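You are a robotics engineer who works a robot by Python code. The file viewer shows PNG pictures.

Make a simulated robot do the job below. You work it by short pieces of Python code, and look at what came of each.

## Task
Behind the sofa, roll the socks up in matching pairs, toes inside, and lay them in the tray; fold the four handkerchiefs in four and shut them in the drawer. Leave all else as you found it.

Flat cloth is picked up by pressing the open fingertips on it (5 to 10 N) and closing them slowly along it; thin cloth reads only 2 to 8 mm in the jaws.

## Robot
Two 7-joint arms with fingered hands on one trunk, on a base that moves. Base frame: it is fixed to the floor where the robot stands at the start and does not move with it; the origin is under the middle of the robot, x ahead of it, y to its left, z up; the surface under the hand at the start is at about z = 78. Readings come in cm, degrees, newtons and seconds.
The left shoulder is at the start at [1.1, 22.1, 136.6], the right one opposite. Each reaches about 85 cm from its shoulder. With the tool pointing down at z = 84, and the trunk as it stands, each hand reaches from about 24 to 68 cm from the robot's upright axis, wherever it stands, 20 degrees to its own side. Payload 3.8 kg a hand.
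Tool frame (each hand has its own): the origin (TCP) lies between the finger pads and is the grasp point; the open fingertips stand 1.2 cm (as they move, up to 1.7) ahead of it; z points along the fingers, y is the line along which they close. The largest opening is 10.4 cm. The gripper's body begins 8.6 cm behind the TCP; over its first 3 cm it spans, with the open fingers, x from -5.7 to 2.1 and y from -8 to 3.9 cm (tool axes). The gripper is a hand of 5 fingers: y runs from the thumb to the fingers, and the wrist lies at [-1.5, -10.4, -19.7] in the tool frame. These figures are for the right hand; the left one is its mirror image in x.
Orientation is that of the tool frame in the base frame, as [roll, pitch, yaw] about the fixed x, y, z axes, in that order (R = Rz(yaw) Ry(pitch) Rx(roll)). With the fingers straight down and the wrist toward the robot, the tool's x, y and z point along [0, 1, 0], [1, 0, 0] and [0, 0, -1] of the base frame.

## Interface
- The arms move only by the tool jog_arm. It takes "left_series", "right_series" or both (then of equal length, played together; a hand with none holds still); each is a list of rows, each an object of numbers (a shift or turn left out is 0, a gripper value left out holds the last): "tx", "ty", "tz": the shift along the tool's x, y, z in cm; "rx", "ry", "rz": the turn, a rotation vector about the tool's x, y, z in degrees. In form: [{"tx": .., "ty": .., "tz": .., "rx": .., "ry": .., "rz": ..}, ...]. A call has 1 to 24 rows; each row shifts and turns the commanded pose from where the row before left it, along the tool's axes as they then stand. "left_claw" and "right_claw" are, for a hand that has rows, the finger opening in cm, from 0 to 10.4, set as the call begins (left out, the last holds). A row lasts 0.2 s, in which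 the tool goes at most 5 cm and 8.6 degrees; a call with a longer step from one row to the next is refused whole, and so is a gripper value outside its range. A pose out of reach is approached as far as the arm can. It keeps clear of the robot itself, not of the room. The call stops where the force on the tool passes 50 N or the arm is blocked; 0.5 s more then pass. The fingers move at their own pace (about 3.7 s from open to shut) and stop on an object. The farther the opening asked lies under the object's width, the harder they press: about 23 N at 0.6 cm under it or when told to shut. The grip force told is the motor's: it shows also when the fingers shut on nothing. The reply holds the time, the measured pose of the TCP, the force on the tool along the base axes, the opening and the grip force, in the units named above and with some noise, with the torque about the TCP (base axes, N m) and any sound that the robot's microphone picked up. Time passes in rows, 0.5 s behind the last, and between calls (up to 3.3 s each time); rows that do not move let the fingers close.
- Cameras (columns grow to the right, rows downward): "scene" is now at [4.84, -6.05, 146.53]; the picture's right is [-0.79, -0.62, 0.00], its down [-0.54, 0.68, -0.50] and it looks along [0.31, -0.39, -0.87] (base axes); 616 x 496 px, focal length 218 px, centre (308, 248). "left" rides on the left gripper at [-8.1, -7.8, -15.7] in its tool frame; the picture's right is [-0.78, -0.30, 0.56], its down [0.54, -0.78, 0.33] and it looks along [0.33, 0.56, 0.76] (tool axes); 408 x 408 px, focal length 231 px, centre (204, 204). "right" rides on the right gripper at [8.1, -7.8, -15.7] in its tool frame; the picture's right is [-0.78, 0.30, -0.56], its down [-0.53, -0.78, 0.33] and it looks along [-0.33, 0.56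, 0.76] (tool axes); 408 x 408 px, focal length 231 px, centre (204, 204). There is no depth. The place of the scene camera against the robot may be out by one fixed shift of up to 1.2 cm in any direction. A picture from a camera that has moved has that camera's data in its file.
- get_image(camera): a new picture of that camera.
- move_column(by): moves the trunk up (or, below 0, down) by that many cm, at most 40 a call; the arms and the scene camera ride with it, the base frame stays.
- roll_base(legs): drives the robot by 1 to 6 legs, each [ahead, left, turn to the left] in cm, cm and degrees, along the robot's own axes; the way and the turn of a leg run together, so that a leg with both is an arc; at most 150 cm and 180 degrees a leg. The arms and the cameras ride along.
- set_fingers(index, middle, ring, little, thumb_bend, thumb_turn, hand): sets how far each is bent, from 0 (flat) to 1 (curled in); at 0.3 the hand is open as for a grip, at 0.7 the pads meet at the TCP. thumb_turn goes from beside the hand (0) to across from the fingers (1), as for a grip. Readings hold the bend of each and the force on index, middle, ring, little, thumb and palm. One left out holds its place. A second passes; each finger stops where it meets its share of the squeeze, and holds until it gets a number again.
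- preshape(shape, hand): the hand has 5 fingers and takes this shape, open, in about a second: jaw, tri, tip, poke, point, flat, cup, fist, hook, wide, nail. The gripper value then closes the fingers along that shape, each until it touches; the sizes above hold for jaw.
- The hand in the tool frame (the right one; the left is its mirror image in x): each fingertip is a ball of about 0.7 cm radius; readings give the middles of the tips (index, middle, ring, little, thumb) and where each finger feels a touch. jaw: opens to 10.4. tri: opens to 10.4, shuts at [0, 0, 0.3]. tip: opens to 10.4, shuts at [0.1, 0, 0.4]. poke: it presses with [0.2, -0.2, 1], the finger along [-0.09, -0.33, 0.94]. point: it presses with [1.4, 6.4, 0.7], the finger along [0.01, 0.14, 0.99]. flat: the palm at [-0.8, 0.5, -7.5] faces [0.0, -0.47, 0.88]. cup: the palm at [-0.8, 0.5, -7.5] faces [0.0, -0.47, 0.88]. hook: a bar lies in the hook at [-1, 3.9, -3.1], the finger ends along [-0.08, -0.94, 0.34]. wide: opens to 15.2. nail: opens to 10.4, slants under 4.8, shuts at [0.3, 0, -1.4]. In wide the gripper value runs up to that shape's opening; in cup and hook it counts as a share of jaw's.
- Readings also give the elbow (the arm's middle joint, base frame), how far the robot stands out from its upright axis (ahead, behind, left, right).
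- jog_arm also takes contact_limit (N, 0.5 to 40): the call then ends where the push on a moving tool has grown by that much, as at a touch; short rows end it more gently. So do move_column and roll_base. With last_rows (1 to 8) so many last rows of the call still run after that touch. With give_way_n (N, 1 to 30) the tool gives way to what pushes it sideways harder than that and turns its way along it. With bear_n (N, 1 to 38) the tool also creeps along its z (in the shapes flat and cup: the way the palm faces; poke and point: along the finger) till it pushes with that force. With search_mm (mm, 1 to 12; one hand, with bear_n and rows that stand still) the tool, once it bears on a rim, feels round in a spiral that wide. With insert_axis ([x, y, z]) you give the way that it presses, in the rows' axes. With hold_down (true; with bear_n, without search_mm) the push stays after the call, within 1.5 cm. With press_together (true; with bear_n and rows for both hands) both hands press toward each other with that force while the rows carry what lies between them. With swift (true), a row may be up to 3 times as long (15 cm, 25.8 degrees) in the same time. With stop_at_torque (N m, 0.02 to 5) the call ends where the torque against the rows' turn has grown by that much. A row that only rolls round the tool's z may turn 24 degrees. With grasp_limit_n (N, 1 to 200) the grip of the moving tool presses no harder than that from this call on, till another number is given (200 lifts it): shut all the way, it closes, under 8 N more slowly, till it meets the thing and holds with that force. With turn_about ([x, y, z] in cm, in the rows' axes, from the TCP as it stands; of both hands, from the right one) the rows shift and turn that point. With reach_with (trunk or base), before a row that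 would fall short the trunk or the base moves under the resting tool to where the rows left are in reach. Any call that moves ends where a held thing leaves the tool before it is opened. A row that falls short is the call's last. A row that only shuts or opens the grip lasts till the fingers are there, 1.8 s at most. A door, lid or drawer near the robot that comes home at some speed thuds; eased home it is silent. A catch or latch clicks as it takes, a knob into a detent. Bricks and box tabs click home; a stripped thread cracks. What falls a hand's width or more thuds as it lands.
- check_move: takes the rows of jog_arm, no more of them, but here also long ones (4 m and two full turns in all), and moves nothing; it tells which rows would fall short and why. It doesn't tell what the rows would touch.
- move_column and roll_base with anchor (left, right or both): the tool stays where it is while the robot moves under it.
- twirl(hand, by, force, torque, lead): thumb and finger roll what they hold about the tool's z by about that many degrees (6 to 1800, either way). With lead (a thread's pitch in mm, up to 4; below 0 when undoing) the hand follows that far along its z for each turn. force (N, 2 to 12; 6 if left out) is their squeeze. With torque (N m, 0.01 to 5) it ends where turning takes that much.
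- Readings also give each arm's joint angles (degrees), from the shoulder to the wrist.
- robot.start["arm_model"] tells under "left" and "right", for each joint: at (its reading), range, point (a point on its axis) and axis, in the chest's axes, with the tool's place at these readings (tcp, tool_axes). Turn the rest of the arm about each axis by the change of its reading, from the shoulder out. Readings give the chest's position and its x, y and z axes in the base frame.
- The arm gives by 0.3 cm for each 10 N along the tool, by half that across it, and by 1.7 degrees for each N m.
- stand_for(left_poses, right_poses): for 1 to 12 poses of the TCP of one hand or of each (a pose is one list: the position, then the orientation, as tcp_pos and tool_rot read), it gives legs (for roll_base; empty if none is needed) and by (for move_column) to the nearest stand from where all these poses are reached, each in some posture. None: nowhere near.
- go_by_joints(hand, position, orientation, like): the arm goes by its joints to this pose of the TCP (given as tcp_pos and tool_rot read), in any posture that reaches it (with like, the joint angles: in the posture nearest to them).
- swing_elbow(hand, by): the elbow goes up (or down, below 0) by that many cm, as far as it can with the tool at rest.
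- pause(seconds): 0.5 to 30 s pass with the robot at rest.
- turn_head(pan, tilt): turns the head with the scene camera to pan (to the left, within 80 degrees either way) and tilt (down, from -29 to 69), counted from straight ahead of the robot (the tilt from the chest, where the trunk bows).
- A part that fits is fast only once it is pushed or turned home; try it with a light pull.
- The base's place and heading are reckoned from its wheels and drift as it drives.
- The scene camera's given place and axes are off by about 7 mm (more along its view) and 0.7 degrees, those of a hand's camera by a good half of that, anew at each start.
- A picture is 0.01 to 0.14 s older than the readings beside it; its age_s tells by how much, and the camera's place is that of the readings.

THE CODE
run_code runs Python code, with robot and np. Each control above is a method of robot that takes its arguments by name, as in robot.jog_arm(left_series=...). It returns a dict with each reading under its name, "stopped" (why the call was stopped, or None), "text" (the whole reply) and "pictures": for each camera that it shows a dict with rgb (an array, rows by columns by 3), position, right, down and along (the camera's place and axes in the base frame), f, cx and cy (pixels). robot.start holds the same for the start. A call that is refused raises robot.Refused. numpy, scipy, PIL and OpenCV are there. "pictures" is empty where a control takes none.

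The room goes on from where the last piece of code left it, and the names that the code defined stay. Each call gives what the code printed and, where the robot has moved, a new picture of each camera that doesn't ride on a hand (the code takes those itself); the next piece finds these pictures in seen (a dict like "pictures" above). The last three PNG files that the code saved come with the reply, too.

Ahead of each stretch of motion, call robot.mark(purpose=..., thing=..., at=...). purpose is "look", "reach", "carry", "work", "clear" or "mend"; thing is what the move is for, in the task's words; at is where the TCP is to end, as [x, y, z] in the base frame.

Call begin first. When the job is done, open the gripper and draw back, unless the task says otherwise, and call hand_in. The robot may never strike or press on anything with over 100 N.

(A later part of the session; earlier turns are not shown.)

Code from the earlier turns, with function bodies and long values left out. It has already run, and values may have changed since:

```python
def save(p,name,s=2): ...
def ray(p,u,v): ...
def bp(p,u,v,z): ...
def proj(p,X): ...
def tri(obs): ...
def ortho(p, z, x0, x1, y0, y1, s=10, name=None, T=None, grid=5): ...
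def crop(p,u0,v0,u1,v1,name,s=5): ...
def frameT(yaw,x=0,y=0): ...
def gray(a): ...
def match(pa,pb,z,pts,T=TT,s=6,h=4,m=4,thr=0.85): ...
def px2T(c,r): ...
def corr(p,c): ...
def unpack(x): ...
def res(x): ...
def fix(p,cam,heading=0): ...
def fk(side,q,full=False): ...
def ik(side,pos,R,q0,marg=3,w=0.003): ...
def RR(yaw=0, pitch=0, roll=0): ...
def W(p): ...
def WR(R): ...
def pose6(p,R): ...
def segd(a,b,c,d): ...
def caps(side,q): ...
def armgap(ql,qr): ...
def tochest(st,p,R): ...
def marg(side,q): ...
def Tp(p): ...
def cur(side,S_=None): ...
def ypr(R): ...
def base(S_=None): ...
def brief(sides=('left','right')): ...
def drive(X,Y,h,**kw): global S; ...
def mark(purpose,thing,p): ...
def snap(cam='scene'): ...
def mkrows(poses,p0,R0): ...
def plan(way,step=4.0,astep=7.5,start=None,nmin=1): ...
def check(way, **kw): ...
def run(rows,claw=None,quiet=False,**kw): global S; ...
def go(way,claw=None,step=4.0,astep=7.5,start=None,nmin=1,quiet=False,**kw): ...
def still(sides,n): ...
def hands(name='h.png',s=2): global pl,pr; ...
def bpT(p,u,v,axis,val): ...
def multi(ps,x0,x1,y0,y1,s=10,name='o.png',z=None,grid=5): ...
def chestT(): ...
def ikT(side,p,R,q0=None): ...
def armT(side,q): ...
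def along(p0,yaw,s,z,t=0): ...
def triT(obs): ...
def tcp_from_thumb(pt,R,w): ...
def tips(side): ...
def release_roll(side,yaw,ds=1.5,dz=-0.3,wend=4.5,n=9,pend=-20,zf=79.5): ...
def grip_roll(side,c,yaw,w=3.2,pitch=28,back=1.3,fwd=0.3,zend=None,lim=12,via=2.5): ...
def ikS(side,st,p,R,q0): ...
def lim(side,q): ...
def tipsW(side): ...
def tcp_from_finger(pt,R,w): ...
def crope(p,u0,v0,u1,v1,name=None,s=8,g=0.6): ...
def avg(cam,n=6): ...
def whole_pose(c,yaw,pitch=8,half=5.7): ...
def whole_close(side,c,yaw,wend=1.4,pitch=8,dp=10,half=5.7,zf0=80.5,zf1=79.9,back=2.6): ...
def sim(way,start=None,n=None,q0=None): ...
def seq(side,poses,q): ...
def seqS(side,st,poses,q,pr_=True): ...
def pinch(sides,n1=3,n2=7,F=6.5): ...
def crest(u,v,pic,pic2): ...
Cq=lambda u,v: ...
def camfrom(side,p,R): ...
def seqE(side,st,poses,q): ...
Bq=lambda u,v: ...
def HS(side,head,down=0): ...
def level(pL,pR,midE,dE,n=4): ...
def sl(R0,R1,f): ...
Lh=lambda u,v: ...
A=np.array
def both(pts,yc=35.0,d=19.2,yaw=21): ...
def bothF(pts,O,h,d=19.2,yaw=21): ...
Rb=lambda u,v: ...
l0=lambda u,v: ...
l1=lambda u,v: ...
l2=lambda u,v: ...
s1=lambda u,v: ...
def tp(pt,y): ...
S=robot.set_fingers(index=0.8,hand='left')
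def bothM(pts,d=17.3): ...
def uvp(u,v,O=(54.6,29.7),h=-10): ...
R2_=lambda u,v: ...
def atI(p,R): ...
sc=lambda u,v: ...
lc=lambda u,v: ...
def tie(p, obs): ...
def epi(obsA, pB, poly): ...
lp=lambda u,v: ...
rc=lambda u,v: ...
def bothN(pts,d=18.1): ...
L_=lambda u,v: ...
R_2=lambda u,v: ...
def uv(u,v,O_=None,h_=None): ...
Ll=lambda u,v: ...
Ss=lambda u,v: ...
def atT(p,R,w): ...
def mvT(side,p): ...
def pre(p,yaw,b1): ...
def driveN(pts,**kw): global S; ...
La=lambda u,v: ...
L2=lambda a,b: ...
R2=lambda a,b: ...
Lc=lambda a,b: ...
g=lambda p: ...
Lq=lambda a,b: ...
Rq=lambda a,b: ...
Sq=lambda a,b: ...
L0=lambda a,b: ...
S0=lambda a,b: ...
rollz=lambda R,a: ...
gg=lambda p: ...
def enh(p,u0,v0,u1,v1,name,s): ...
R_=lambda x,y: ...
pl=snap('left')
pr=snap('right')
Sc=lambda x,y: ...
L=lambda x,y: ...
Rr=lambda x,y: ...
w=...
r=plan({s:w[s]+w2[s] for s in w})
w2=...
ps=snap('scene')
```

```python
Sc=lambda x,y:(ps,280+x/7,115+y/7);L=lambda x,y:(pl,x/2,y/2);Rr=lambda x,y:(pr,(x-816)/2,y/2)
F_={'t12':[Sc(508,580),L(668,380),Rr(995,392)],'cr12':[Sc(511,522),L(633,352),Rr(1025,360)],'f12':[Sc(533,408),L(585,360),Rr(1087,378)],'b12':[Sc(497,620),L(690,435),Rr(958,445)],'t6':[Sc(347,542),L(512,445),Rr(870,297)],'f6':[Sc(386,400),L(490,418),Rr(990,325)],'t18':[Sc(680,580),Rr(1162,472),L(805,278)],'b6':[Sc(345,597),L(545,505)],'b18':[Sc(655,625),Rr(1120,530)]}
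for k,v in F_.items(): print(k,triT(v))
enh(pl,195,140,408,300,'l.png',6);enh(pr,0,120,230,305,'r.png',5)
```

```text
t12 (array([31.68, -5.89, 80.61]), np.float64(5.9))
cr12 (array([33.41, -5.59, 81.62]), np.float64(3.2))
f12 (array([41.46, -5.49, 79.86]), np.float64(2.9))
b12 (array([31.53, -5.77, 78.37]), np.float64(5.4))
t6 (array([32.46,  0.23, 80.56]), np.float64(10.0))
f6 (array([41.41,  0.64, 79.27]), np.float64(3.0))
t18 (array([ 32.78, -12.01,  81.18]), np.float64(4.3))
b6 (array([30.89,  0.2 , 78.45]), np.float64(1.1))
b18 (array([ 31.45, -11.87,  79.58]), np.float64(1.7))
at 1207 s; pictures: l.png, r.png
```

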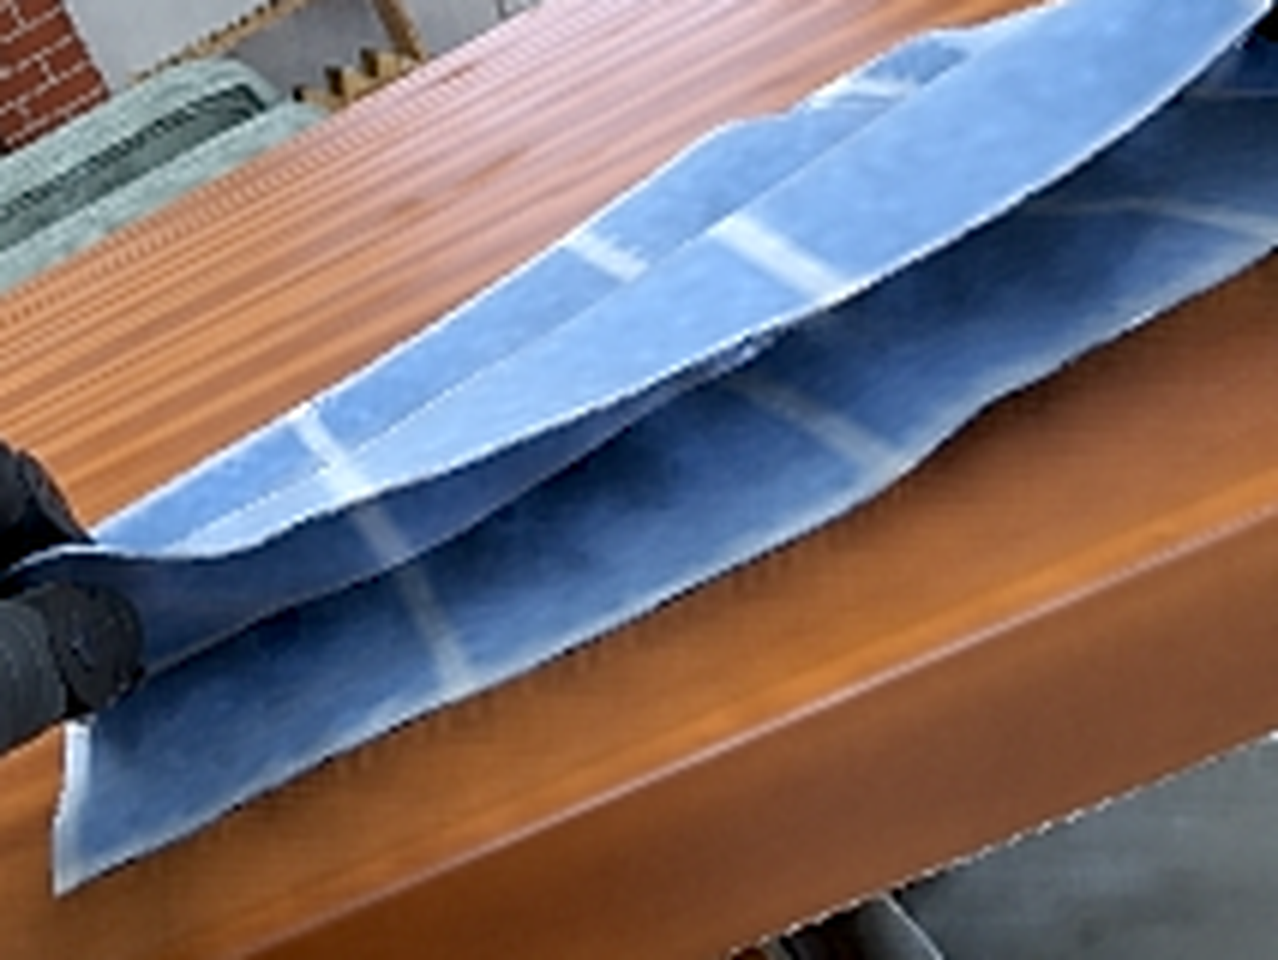

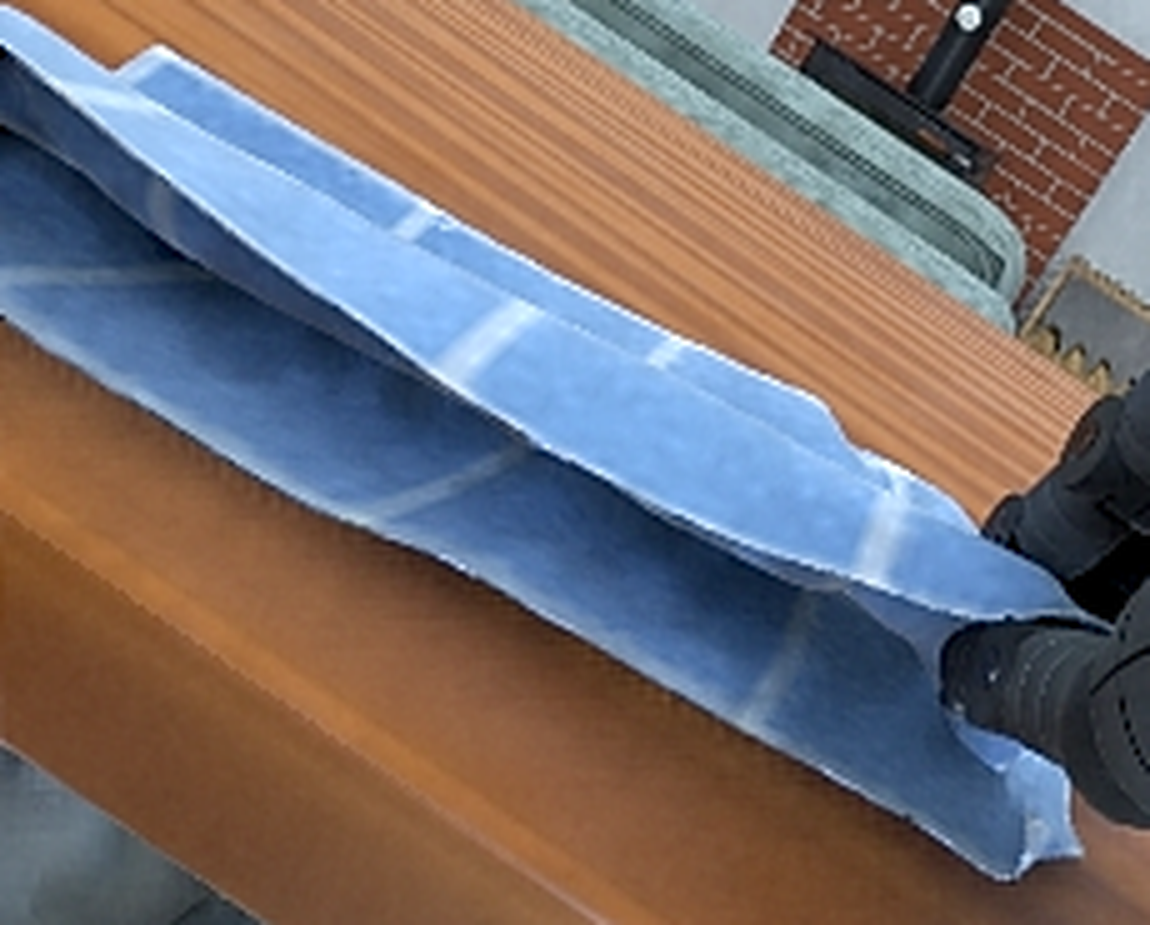

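```python
import linecache
brief()
sc=avg('scene');hands()
multi([sc],22,55,-28,16,s=18,name='o.png',z=78.5)
enh(sc,220,140,460,340,'e.png',4)
```

```text
t 1207.1 stopped: None base [-23.   -8.2   0.3] chest [-22.   -8.2 116.5] bow 7.3
  left [32.77  4.81 80.85] ypr [ -1.   43.5 -10.9] F [-0.2 -0.2  0. ] w 0.0 g 13.0 ff [0.1, 0.1, 0.0, 0.0, 0.0, 0.0] q [24, 46, -54, 107, -48, -39, 103]
  right [ 35.48 -14.34  80.88] ypr [15.3 43.9  6.3] F [0.1 0.1 0.2] w 0.0 g 12.8 ff [0.1, 0.0, 0.1, 0.0, 0.1, 0.0] q [40, 42, -68, 99, -46, -33, 104]
  ! left joints allow a turn about the tool's z of: [310.0, -150.0]
  ! right joints allow a turn about the tool's z of: [180.0, -300.0]
at 1207 s; pictures: h.png, o.png, e.png
```

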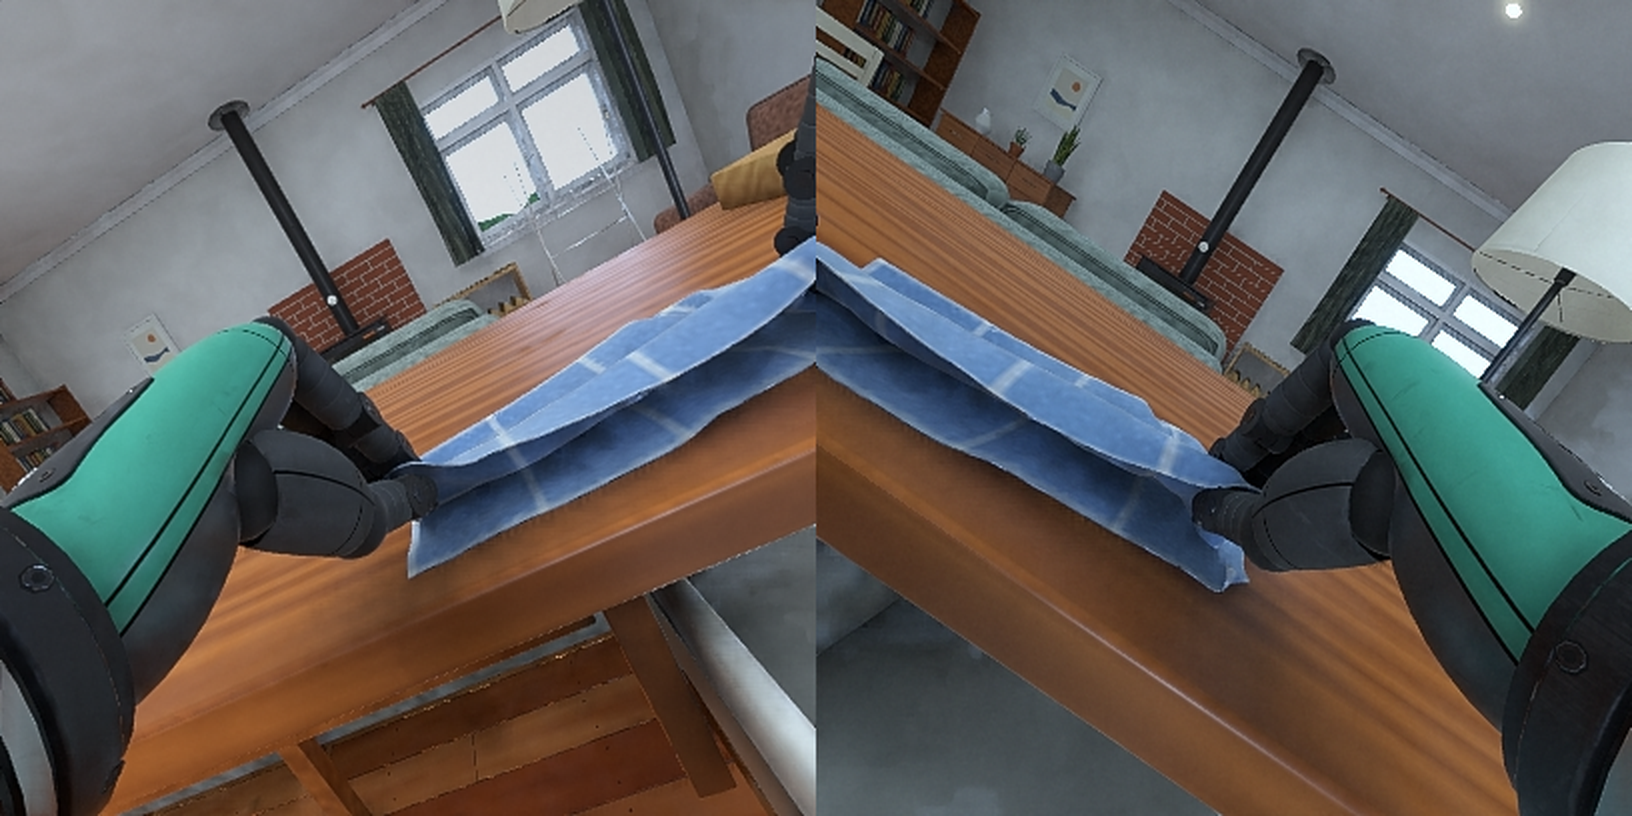

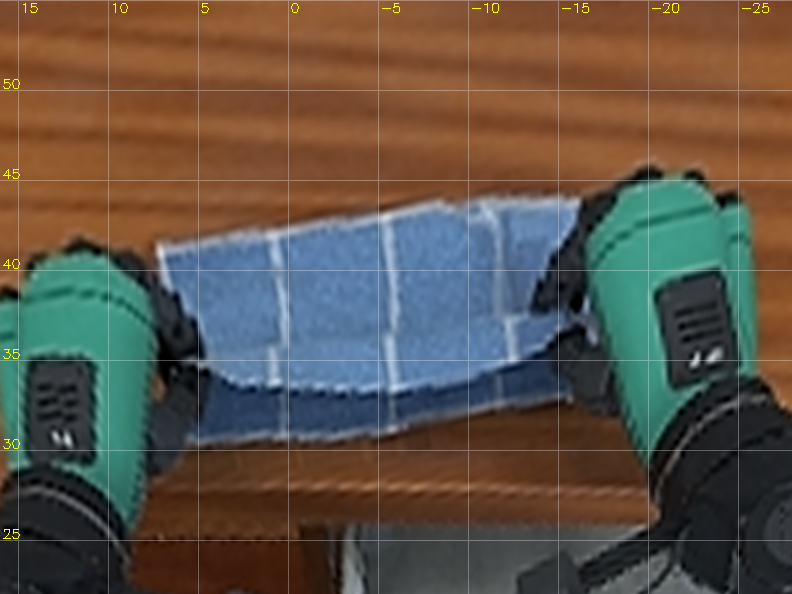

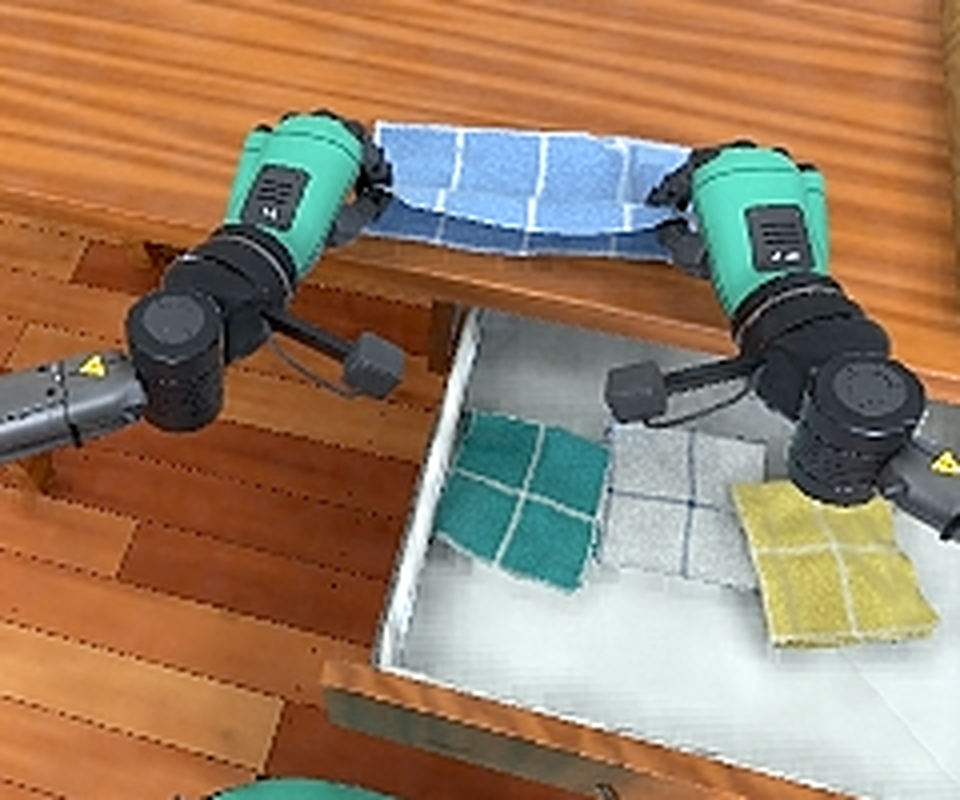

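```python
a=np.radians(8);u_=A([np.cos(a),np.sin(a),0]);z_=A([0,0,1.])
P0={s:cur(s) for s in ('left','right')}
mark('clear','blue handkerchief',P0['left'][0]-5*u_+6.5*z_)
go({s:[(P0[s][0]+0.15*z_,P0[s][1])] for s in P0},claw={'left':2.3,'right':2.3},nmin=3,quiet=True)
go({s:[(P0[s][0]+du*u_+dz*z_,P0[s][1]) for du,dz in [(-0.8,0.3),(-2.6,0.8),(-4.2,2.8),(-5,6.5)]] for s in P0},step=1.5)
sc=avg('scene');hands()
multi([sc],22,55,-28,16,s=18,name='o.png',z=78.5)
```

```text
t 1210.3 stopped: None base [-23.   -8.2   0.3] chest [-22.1  -8.2 116.5] bow 7.3
  left [27.74  4.16 87.36] ypr [ -0.9  43.5 -10.9] F [-0.6 -0.5 -0.3] w 2.47 g 0.0 ff [0.0, 0.1, 0.0, 0.0, 0.0, 0.1] q [22, 55, -53, 126, -39, -48, 95]
  right [ 30.49 -14.98  87.3 ] ypr [15.3 43.9  6.3] F [ 0.  -0.3 -0.3] w 2.41 g 0.0 ff [0.1, 0.0, 0.0, 0.0, 0.0, 0.0] q [40, 52, -68, 118, -35, -41, 94]
  ! left joints allow a turn about the tool's z of: [310.0, -140.0]
  ! right joints allow a turn about the tool's z of: [150.0, -310.0]
at 1210 s; pictures: scene, h.png, o.png
```

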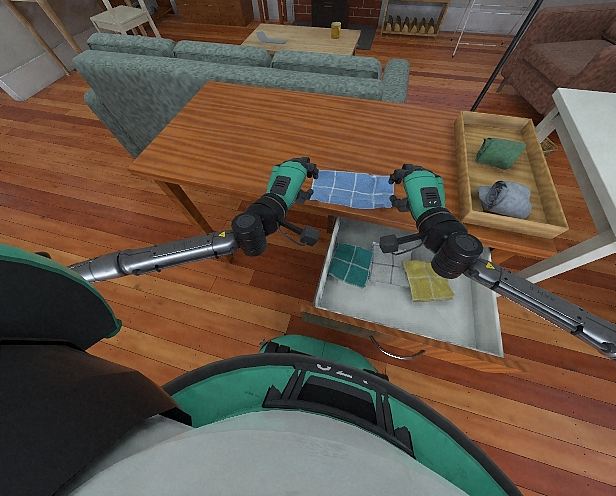

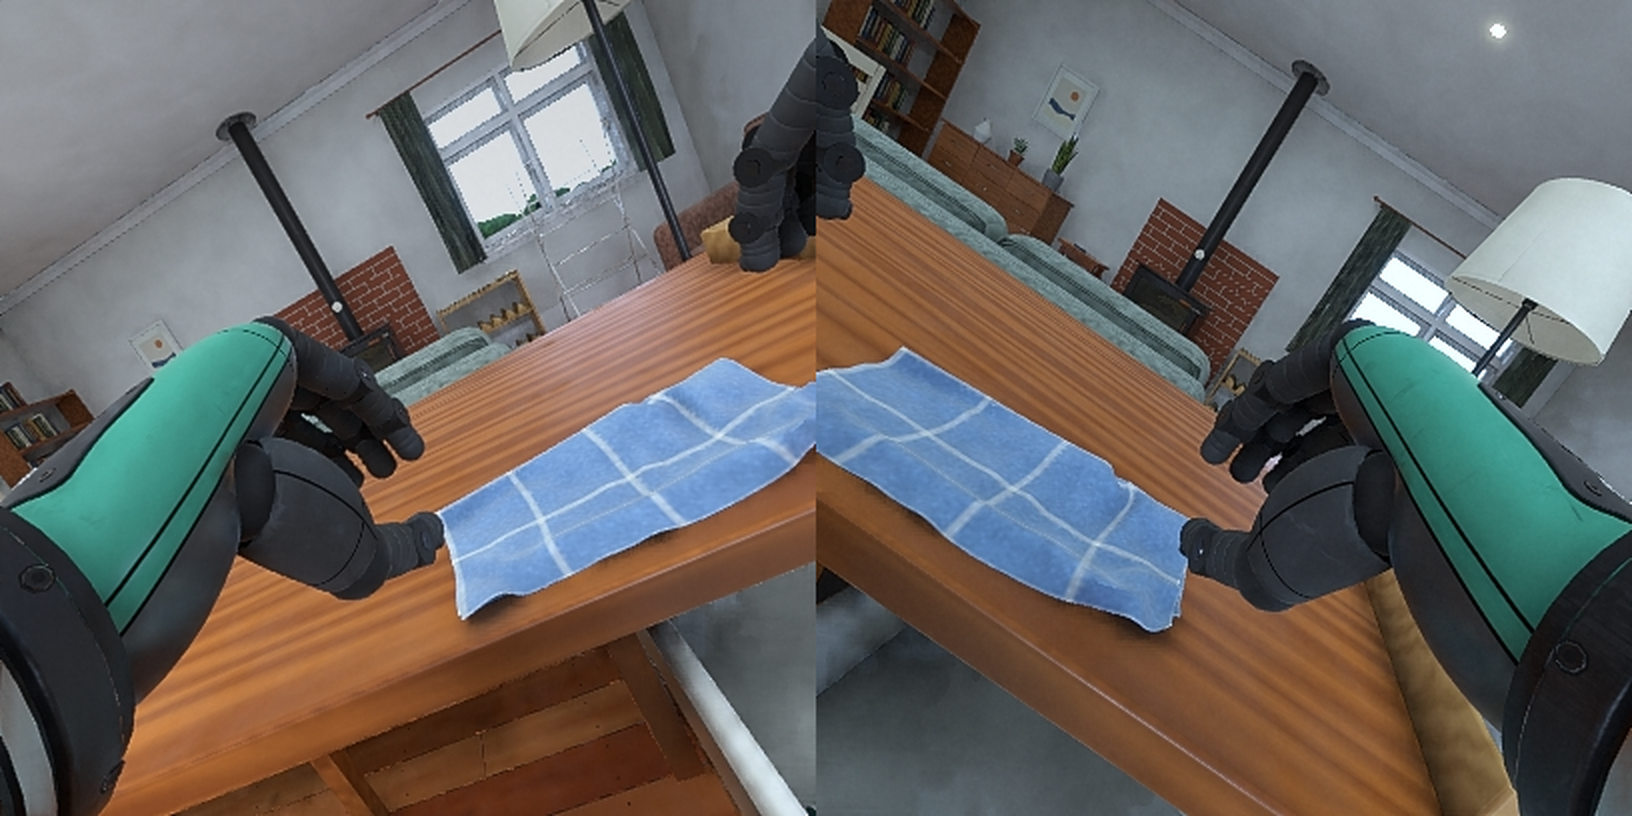

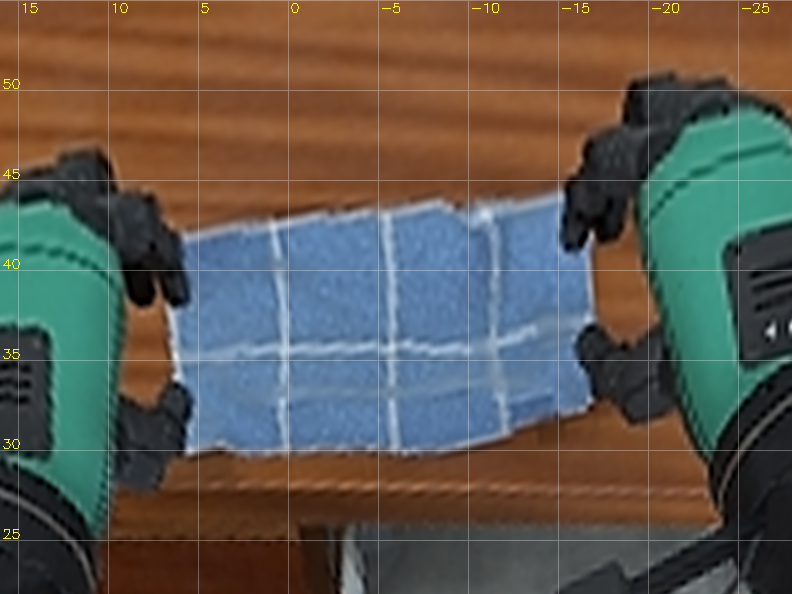

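```python
L_=avg('left');R_=avg('right')
enh(L_,205,165,408,320,'e1.png',6);enh(R_,0,160,205,325,'e2.png',6)
multi([L_,R_],26,48,-20,10,s=26,name='o.png',z=78.5)
```

```text
at 1210 s; pictures: e1.png, e2.png, o.png
```

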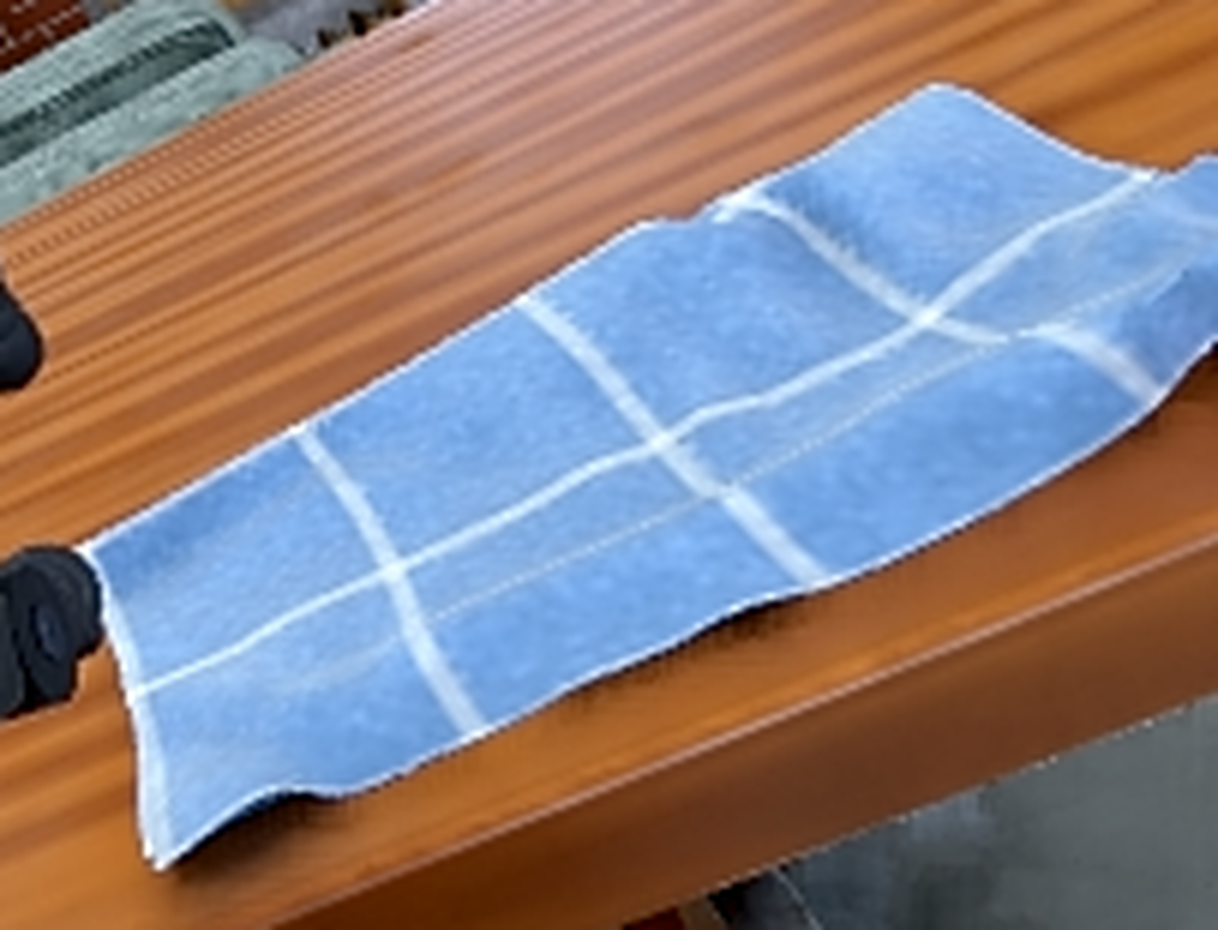

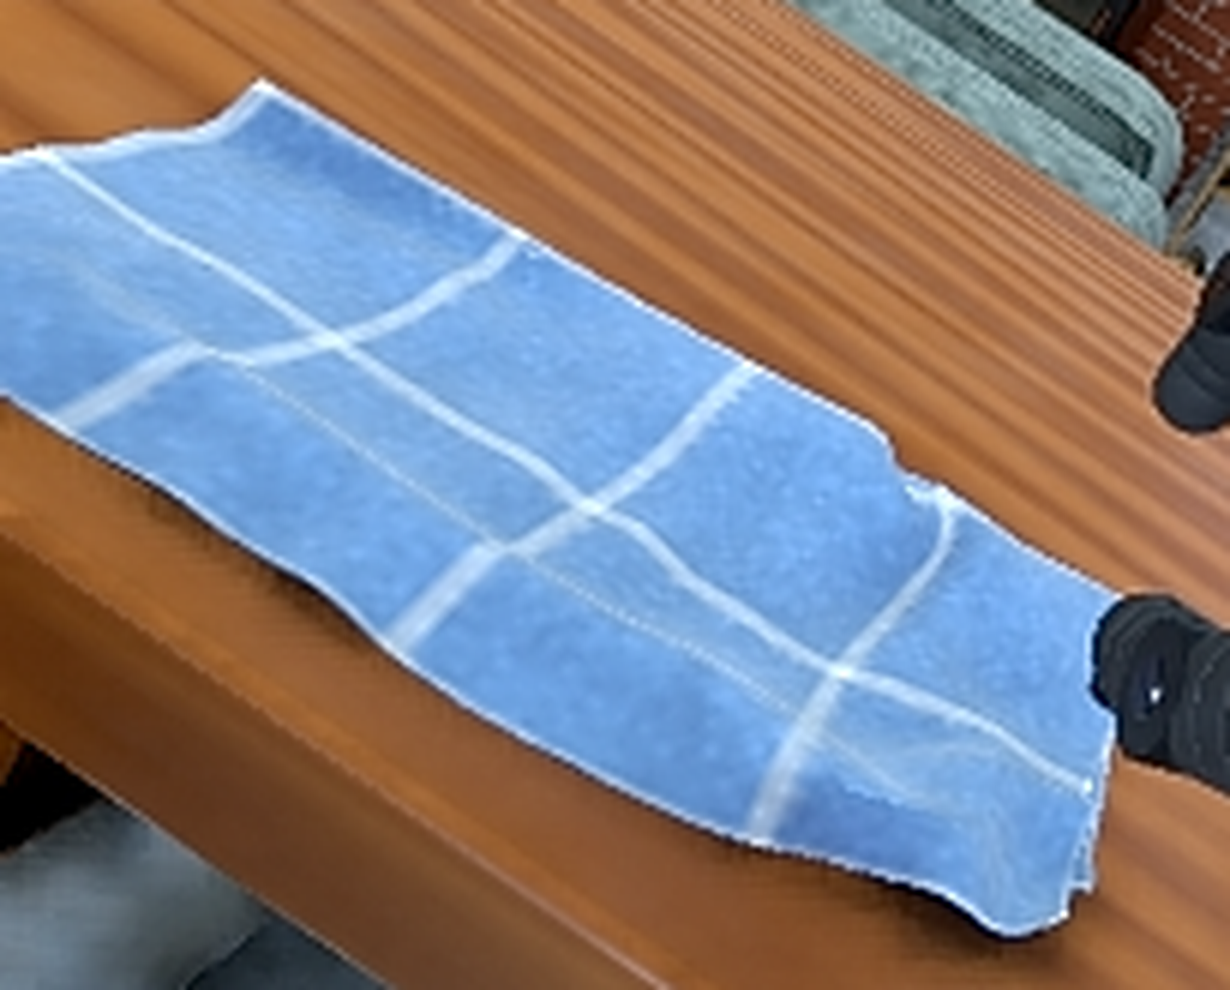

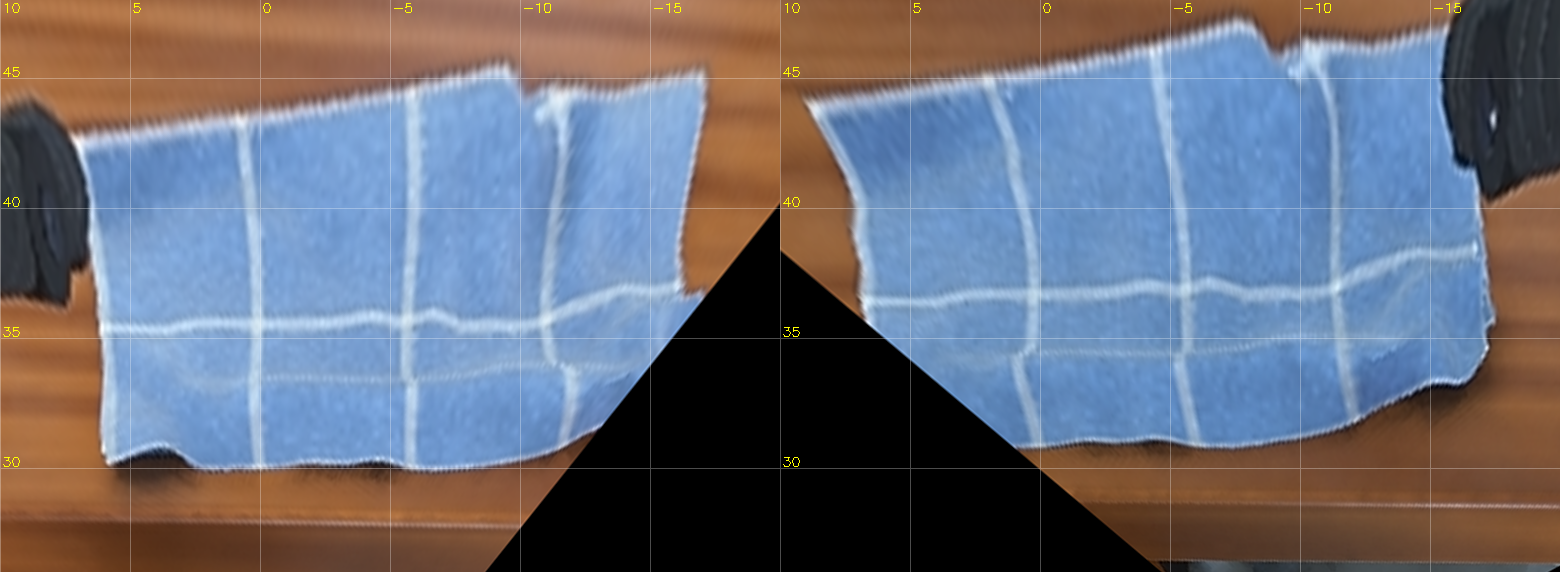

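```python
def Lp(u,v): return (L_,205+u/6-0.42,165+v/6-0.42)
def Rp(u,v): return (R_,0+u/6-0.42,160+v/6-0.42)
for n,l,r in [('foldmid',(525,298),(752,367)),('crossmid',(660,442),(590,507)),('creasemid',(718,488),(497,547)),('hemmid',(815,585),(393,648)),('foldL',(88,548),(262,85)),('crossL1',(392,570),(335,342)),('crossR1',(927,318),(840,672)),('hemR1',(1155,402),(762,842)),('hemL1',(478,735),(62,425))]:
    print(n,triT([Lp(*l),Rp(*r)]))
import re
ks=sorted([k for k in linecache.cache if k.startswith('code')],key=lambda k:int(re.sub(r'\D','',k) or 0))
print(ks[-1])
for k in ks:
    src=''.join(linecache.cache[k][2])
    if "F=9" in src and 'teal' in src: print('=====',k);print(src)
```

```text
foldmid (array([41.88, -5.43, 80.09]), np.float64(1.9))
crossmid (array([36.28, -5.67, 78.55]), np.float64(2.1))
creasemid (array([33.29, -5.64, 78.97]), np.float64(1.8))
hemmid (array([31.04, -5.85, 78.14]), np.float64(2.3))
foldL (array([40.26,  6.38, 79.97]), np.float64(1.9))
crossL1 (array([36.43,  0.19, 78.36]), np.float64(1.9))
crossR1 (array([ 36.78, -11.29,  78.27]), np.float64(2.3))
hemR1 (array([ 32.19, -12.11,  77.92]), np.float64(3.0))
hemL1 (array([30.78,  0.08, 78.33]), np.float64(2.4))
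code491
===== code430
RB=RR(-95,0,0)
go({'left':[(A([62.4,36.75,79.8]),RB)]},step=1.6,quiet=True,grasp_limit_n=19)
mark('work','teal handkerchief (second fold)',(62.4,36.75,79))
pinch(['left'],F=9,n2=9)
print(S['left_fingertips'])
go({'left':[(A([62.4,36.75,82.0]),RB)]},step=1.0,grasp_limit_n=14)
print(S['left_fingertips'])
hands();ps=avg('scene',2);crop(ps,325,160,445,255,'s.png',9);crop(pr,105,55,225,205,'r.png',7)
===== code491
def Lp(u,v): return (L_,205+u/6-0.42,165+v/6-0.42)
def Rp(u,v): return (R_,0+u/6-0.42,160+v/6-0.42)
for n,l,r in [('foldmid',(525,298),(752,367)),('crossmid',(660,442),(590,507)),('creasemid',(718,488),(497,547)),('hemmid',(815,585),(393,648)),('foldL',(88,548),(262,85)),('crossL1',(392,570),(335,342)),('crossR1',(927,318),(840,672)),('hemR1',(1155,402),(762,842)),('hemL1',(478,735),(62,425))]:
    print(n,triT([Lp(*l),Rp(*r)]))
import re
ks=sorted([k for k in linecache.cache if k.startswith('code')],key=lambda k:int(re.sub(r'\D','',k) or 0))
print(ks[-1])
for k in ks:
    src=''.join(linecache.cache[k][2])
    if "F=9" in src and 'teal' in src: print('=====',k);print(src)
at 1210 s; pictures: none, as the robot has not moved
```

```python
qL=np.array(S['left_joint angles'],float);qR=np.array(S['right_joint angles'],float)
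RB=RR(-87,0,0)
for b in [(-23,-8,0),(-21.5,-16,0),(-22,-20,0),(-23,-20,0),(-21,-24,0)]:
    print(b)
    dx,dy=b[0]+23,b[1]+8.2
    poses=[(cur('left')[0]+[dx,dy,0],cur('left')[1]),(A([33,-3,87]),RR(-30,28,-7)),(A([35.5,-5,85]),RR(-60,12,-3)),(A([36.7,-5.65,82.5]),RB),(A([36.7,-5.65,79]),RB),(A([35,-5.65,93]),RB),(A([22,-10,92]),RR(-90,0)),(A([11,-14,82]),RR(-90,0)),(A([10.4,-15,75]),RR(-90,-2)),(A([10.4,-25,73.7]),RR(-90,-15)),(A([10.4,-35,66.9]),RR(-90,-9)),(A([10.4,-36.3,67.5]),RR(-90,5)),(A([10.4,-35,80]),RR(-90,5))]
    seqS('left',b,poses,qL)
    seqS('right',b,[(cur('right')[0]+[dx,dy,0],cur('right')[1]),(A([b[0]+45,b[1]-22,91]),RR(40,20)),(A([b[0]+35.6,b[1]-37,93]),RR(62,-2)),(A([5,-36,85]),RR(35,25)),(A([-4,-26,76]),RR(15,48)),(A([-1.9,-23.7,68.2]),RR(15,48)),(A([12,-23.7,68.2]),RR(15,48)),(A([25.9,-23.7,68.2]),RR(15,48))],qR)
multi([sc],0,32,-48,0,s=18,name='o.png',z=64.8)
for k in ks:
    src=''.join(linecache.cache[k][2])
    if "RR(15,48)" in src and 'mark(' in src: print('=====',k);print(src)
```

```text
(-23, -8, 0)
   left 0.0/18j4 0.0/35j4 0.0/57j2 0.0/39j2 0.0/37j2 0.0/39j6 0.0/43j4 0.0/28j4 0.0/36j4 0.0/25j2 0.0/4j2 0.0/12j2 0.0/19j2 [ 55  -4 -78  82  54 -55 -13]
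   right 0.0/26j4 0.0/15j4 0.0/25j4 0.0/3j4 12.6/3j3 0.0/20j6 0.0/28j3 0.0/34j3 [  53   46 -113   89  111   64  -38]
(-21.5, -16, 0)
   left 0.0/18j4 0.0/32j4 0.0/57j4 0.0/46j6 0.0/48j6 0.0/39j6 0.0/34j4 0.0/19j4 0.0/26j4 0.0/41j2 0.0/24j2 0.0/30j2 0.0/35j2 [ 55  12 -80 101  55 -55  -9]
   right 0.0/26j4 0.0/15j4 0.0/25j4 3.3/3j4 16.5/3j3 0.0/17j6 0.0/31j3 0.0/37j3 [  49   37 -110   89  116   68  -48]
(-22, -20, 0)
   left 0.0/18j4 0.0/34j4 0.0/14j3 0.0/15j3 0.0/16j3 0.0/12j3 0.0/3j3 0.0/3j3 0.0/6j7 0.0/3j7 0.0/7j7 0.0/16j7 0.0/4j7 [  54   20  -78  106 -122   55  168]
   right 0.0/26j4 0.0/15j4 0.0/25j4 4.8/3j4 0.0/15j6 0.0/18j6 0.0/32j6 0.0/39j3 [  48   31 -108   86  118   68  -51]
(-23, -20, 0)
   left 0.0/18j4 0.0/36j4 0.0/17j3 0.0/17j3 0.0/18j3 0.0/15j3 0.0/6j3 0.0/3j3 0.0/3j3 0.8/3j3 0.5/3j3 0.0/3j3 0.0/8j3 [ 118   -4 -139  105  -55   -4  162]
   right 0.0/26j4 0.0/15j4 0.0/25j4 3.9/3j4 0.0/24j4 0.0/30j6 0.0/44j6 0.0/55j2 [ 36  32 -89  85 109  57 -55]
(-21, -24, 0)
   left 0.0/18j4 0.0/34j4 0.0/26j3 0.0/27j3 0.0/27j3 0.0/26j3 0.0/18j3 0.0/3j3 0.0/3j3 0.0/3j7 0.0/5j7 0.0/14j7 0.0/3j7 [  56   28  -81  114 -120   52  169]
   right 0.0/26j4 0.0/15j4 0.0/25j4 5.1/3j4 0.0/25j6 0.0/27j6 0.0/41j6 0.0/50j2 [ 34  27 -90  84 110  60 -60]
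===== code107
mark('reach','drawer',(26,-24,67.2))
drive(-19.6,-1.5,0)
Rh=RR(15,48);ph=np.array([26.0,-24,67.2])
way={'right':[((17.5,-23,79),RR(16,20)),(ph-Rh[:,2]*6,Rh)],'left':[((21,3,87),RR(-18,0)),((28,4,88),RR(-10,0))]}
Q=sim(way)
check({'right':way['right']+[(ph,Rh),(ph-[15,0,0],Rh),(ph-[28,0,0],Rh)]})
at 1210 s; pictures: o.png
```

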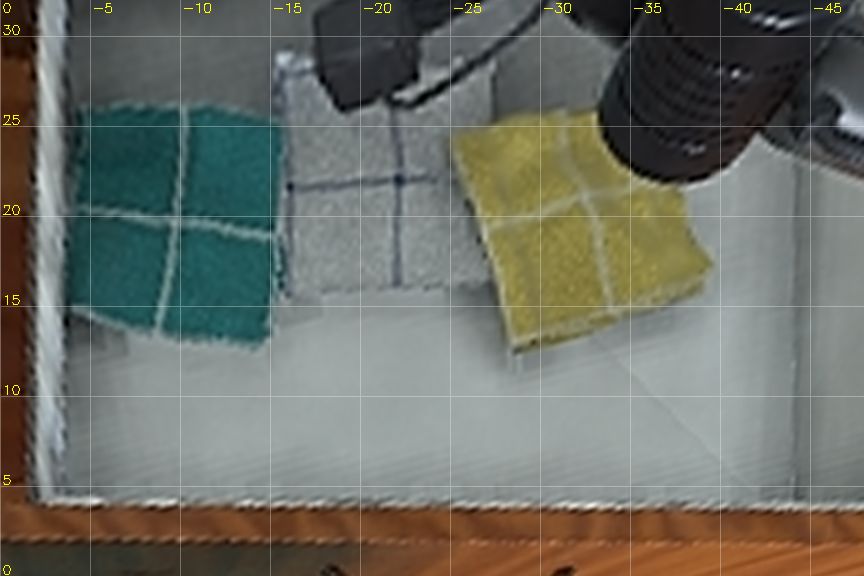

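```python
PR,R_=cur('right');park=(A([12.6,-45.7,93]),RR(62,-2))
PL,RL_=cur('left')
way={'left':[(A([32,-0.5,87]),sl(RL_,RB,0.4)),(A([35.8,-4.6,85]),sl(RL_,RB,0.8)),(A([36.7,-5.65,82.5]),RB)],
     'right':[(A([30,-21,88.5]),RR(28,33,5)),(A([29.5,-26,90]),RR(42,20,3)),(A([29,-29,91]),RR(52,12,1))]}
Q=sim(way,n=2)
w2={'left':way['left']+[(A([36.7,-5.65,79.0]),RB),(A([36,-5.65,93]),RB),(A([22,-10,92]),RR(-90,0)),(A([11,-14,82]),RR(-90,0)),(A([10.4,-15,75]),RR(-90,-2)),(A([10.4,-25,73.7]),RR(-90,-15)),(A([10.4,-35,66.9]),RR(-90,-9))]}
def longrows(side,poses,start=None):
    p0,R0=start or cur(side);return mkrows(poses,p0,R0)
print(robot.check_move(left_series=longrows('left',w2['left']))['text'])
r=plan(way);print(robot.check_move(left_series=r['left'],right_series=r['right'])['text'][:300])
```

```text
0 l [29.  3. 87.] e0.0 20j4 [ 27  56 -55 124 -31 -43  89] r [ 30. -16.  88.] e0.0 25j4 [ 42  55 -68 119 -30 -37  93] gap 10.2
 2 l [30.  1. 87.] e0.0 25j4 [ 42  58 -63 119 -10 -32  73] r [ 30. -19.  88.] e0.0 24j4 [ 48  62 -70 120 -19 -29  89] gap 14.7
 4 l [32. -0. 87.] e0.0 32j4 [ 64  57 -80 112  16 -23  53] r [ 30. -21.  88.] e0.0 25j4 [ 57  68 -76 119  -5 -21  81] gap 15.8
 6 l [33. -2. 87.] e0.0 35j3 [  95   49 -112  102   48  -11   34] r [ 30. -23.  89.] e0.0 27j4 [ 76  71 -93 117  17 -14  64] gap 16.0
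 8 l [35. -4. 86.] e0.0 50j3 [ 86  42 -97  88 101 -26 -30] r [ 30. -25.  90.] e0.0 18j3 [ 112   69 -129  115   42   -6   47] gap 16.1
10 l [36. -5. 85.] e0.0 52j5 [ 84  32 -91  73 112 -43 -50] r [ 29. -27.  90.] e0.0 30j3 [ 105   71 -117  111  105  -17  -20] gap 16.9
12 l [37. -6. 82.] e0.0 42j2 [ 83  19 -90  53 116 -59 -65] r [ 29. -29.  91.] e0.0 35j3 [ 105   71 -112  106  116  -31  -35] gap 18.6
12 l [37. -6. 82.] e0.0 42j2 [ 83  19 -90  53 116 -59 -65] r [ 29. -29.  91.] e0.0 35j3 [ 105   71 -112  106  116  -31  -35] gap 18.6
left hand would fall short: row 9, 10 (row 9: the arm would meet the other arm; short by 3.5 cm and 5.0 degrees; the last pose is in reach with the trunk moved by -20.0 cm; with reach_with the robot looks for a place from which the rows are in reach)
left fingertips at the last pose, as now bent (base frame): [[-3.1, -37.8, 66.3], [-1.6, -38.5, 66.3], [0.0, -39.1, 66.7], [1.2, -40.0, 67.8], [-1.3, -34.5, 66.9]]
every row is in reach
left fingertips at the last pose, as now bent (base frame): [[31.6, -19.3, 82.2], [33.2, -19.9, 82.2], [34.8, -20.4, 82.6], [36.1, -20.9, 83.8], [33.3, -15.8, 82.3]]
right fingertips at the last pose, as now bent (base frame): [[18.8, -35.6, 91.0], [19.7, -37.0, 91.0], [20.5, -
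at 1210 s; pictures: scene
```

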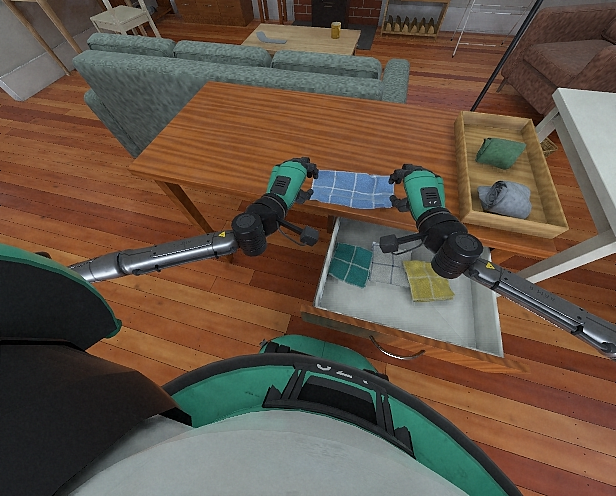

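```python
way={'left':[(A([32,-0.5,87]),sl(RL_,RB,0.4)),(A([35.8,-4.6,85]),sl(RL_,RB,0.8)),(A([36.7,-5.65,82.5]),RB)],
     'right':[(A([29,-21,88.8]),RR(28,30,5)),(A([27.3,-26.5,90.3]),RR(41,15,4)),(A([26,-29.5,91]),RR(50,6,3))]}
r=plan(way);print(robot.check_move(left_series=r['left'],right_series=r['right'])['text'][:60])
mark('reach','blue handkerchief (second fold)',(36.7,-5.65,79.1))
go(way,claw={'left':5.6},step=3,astep=7)
hands();ps=avg('scene',3);multi([ps,pl,pr],24,50,-22,10,s=16,name='o.png',grid=5,z=78.4);print(tips('left').round(1))
```

```text
every row is in reach
left fingertips at the last pose, as n
t 1213.8 stopped: None base [-23.   -8.2   0.3] chest [-22.1  -8.2 116.6] bow 7.2
  left [36.7  -5.65 82.5 ] ypr [-87.4   0.2   0.3] F [-0.7 -0.1  0.1] w 5.53 g 0.1 ff [0.0, 0.0, 0.0, 0.0, 0.1, 0.0] q [106, 7, -145, 53, 2, 47, 90]
  right [ 25.9  -29.52  91.04] ypr [49.5  6.4  3. ] F [ 0.3 -0.1 -0.2] w 2.41 g 0.1 ff [0.0, 0.1, 0.0, 0.0, 0.0, 0.0] q [102, 75, -107, 112, 105, -37, -22]
  ! left joints allow a turn about the tool's z of: [20.0, -30.0]
  ! right joints allow a turn about the tool's z of: [170.0, -160.0]
[[36.3 -9.2 82.1]
 [38.  -9.1 82.2]
 [39.7 -9.  82.5]
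 [41.1 -9.3 83.8]
 [36.6 -2.1 82.2]]
at 1214 s; pictures: scene, h.png, o.png
```

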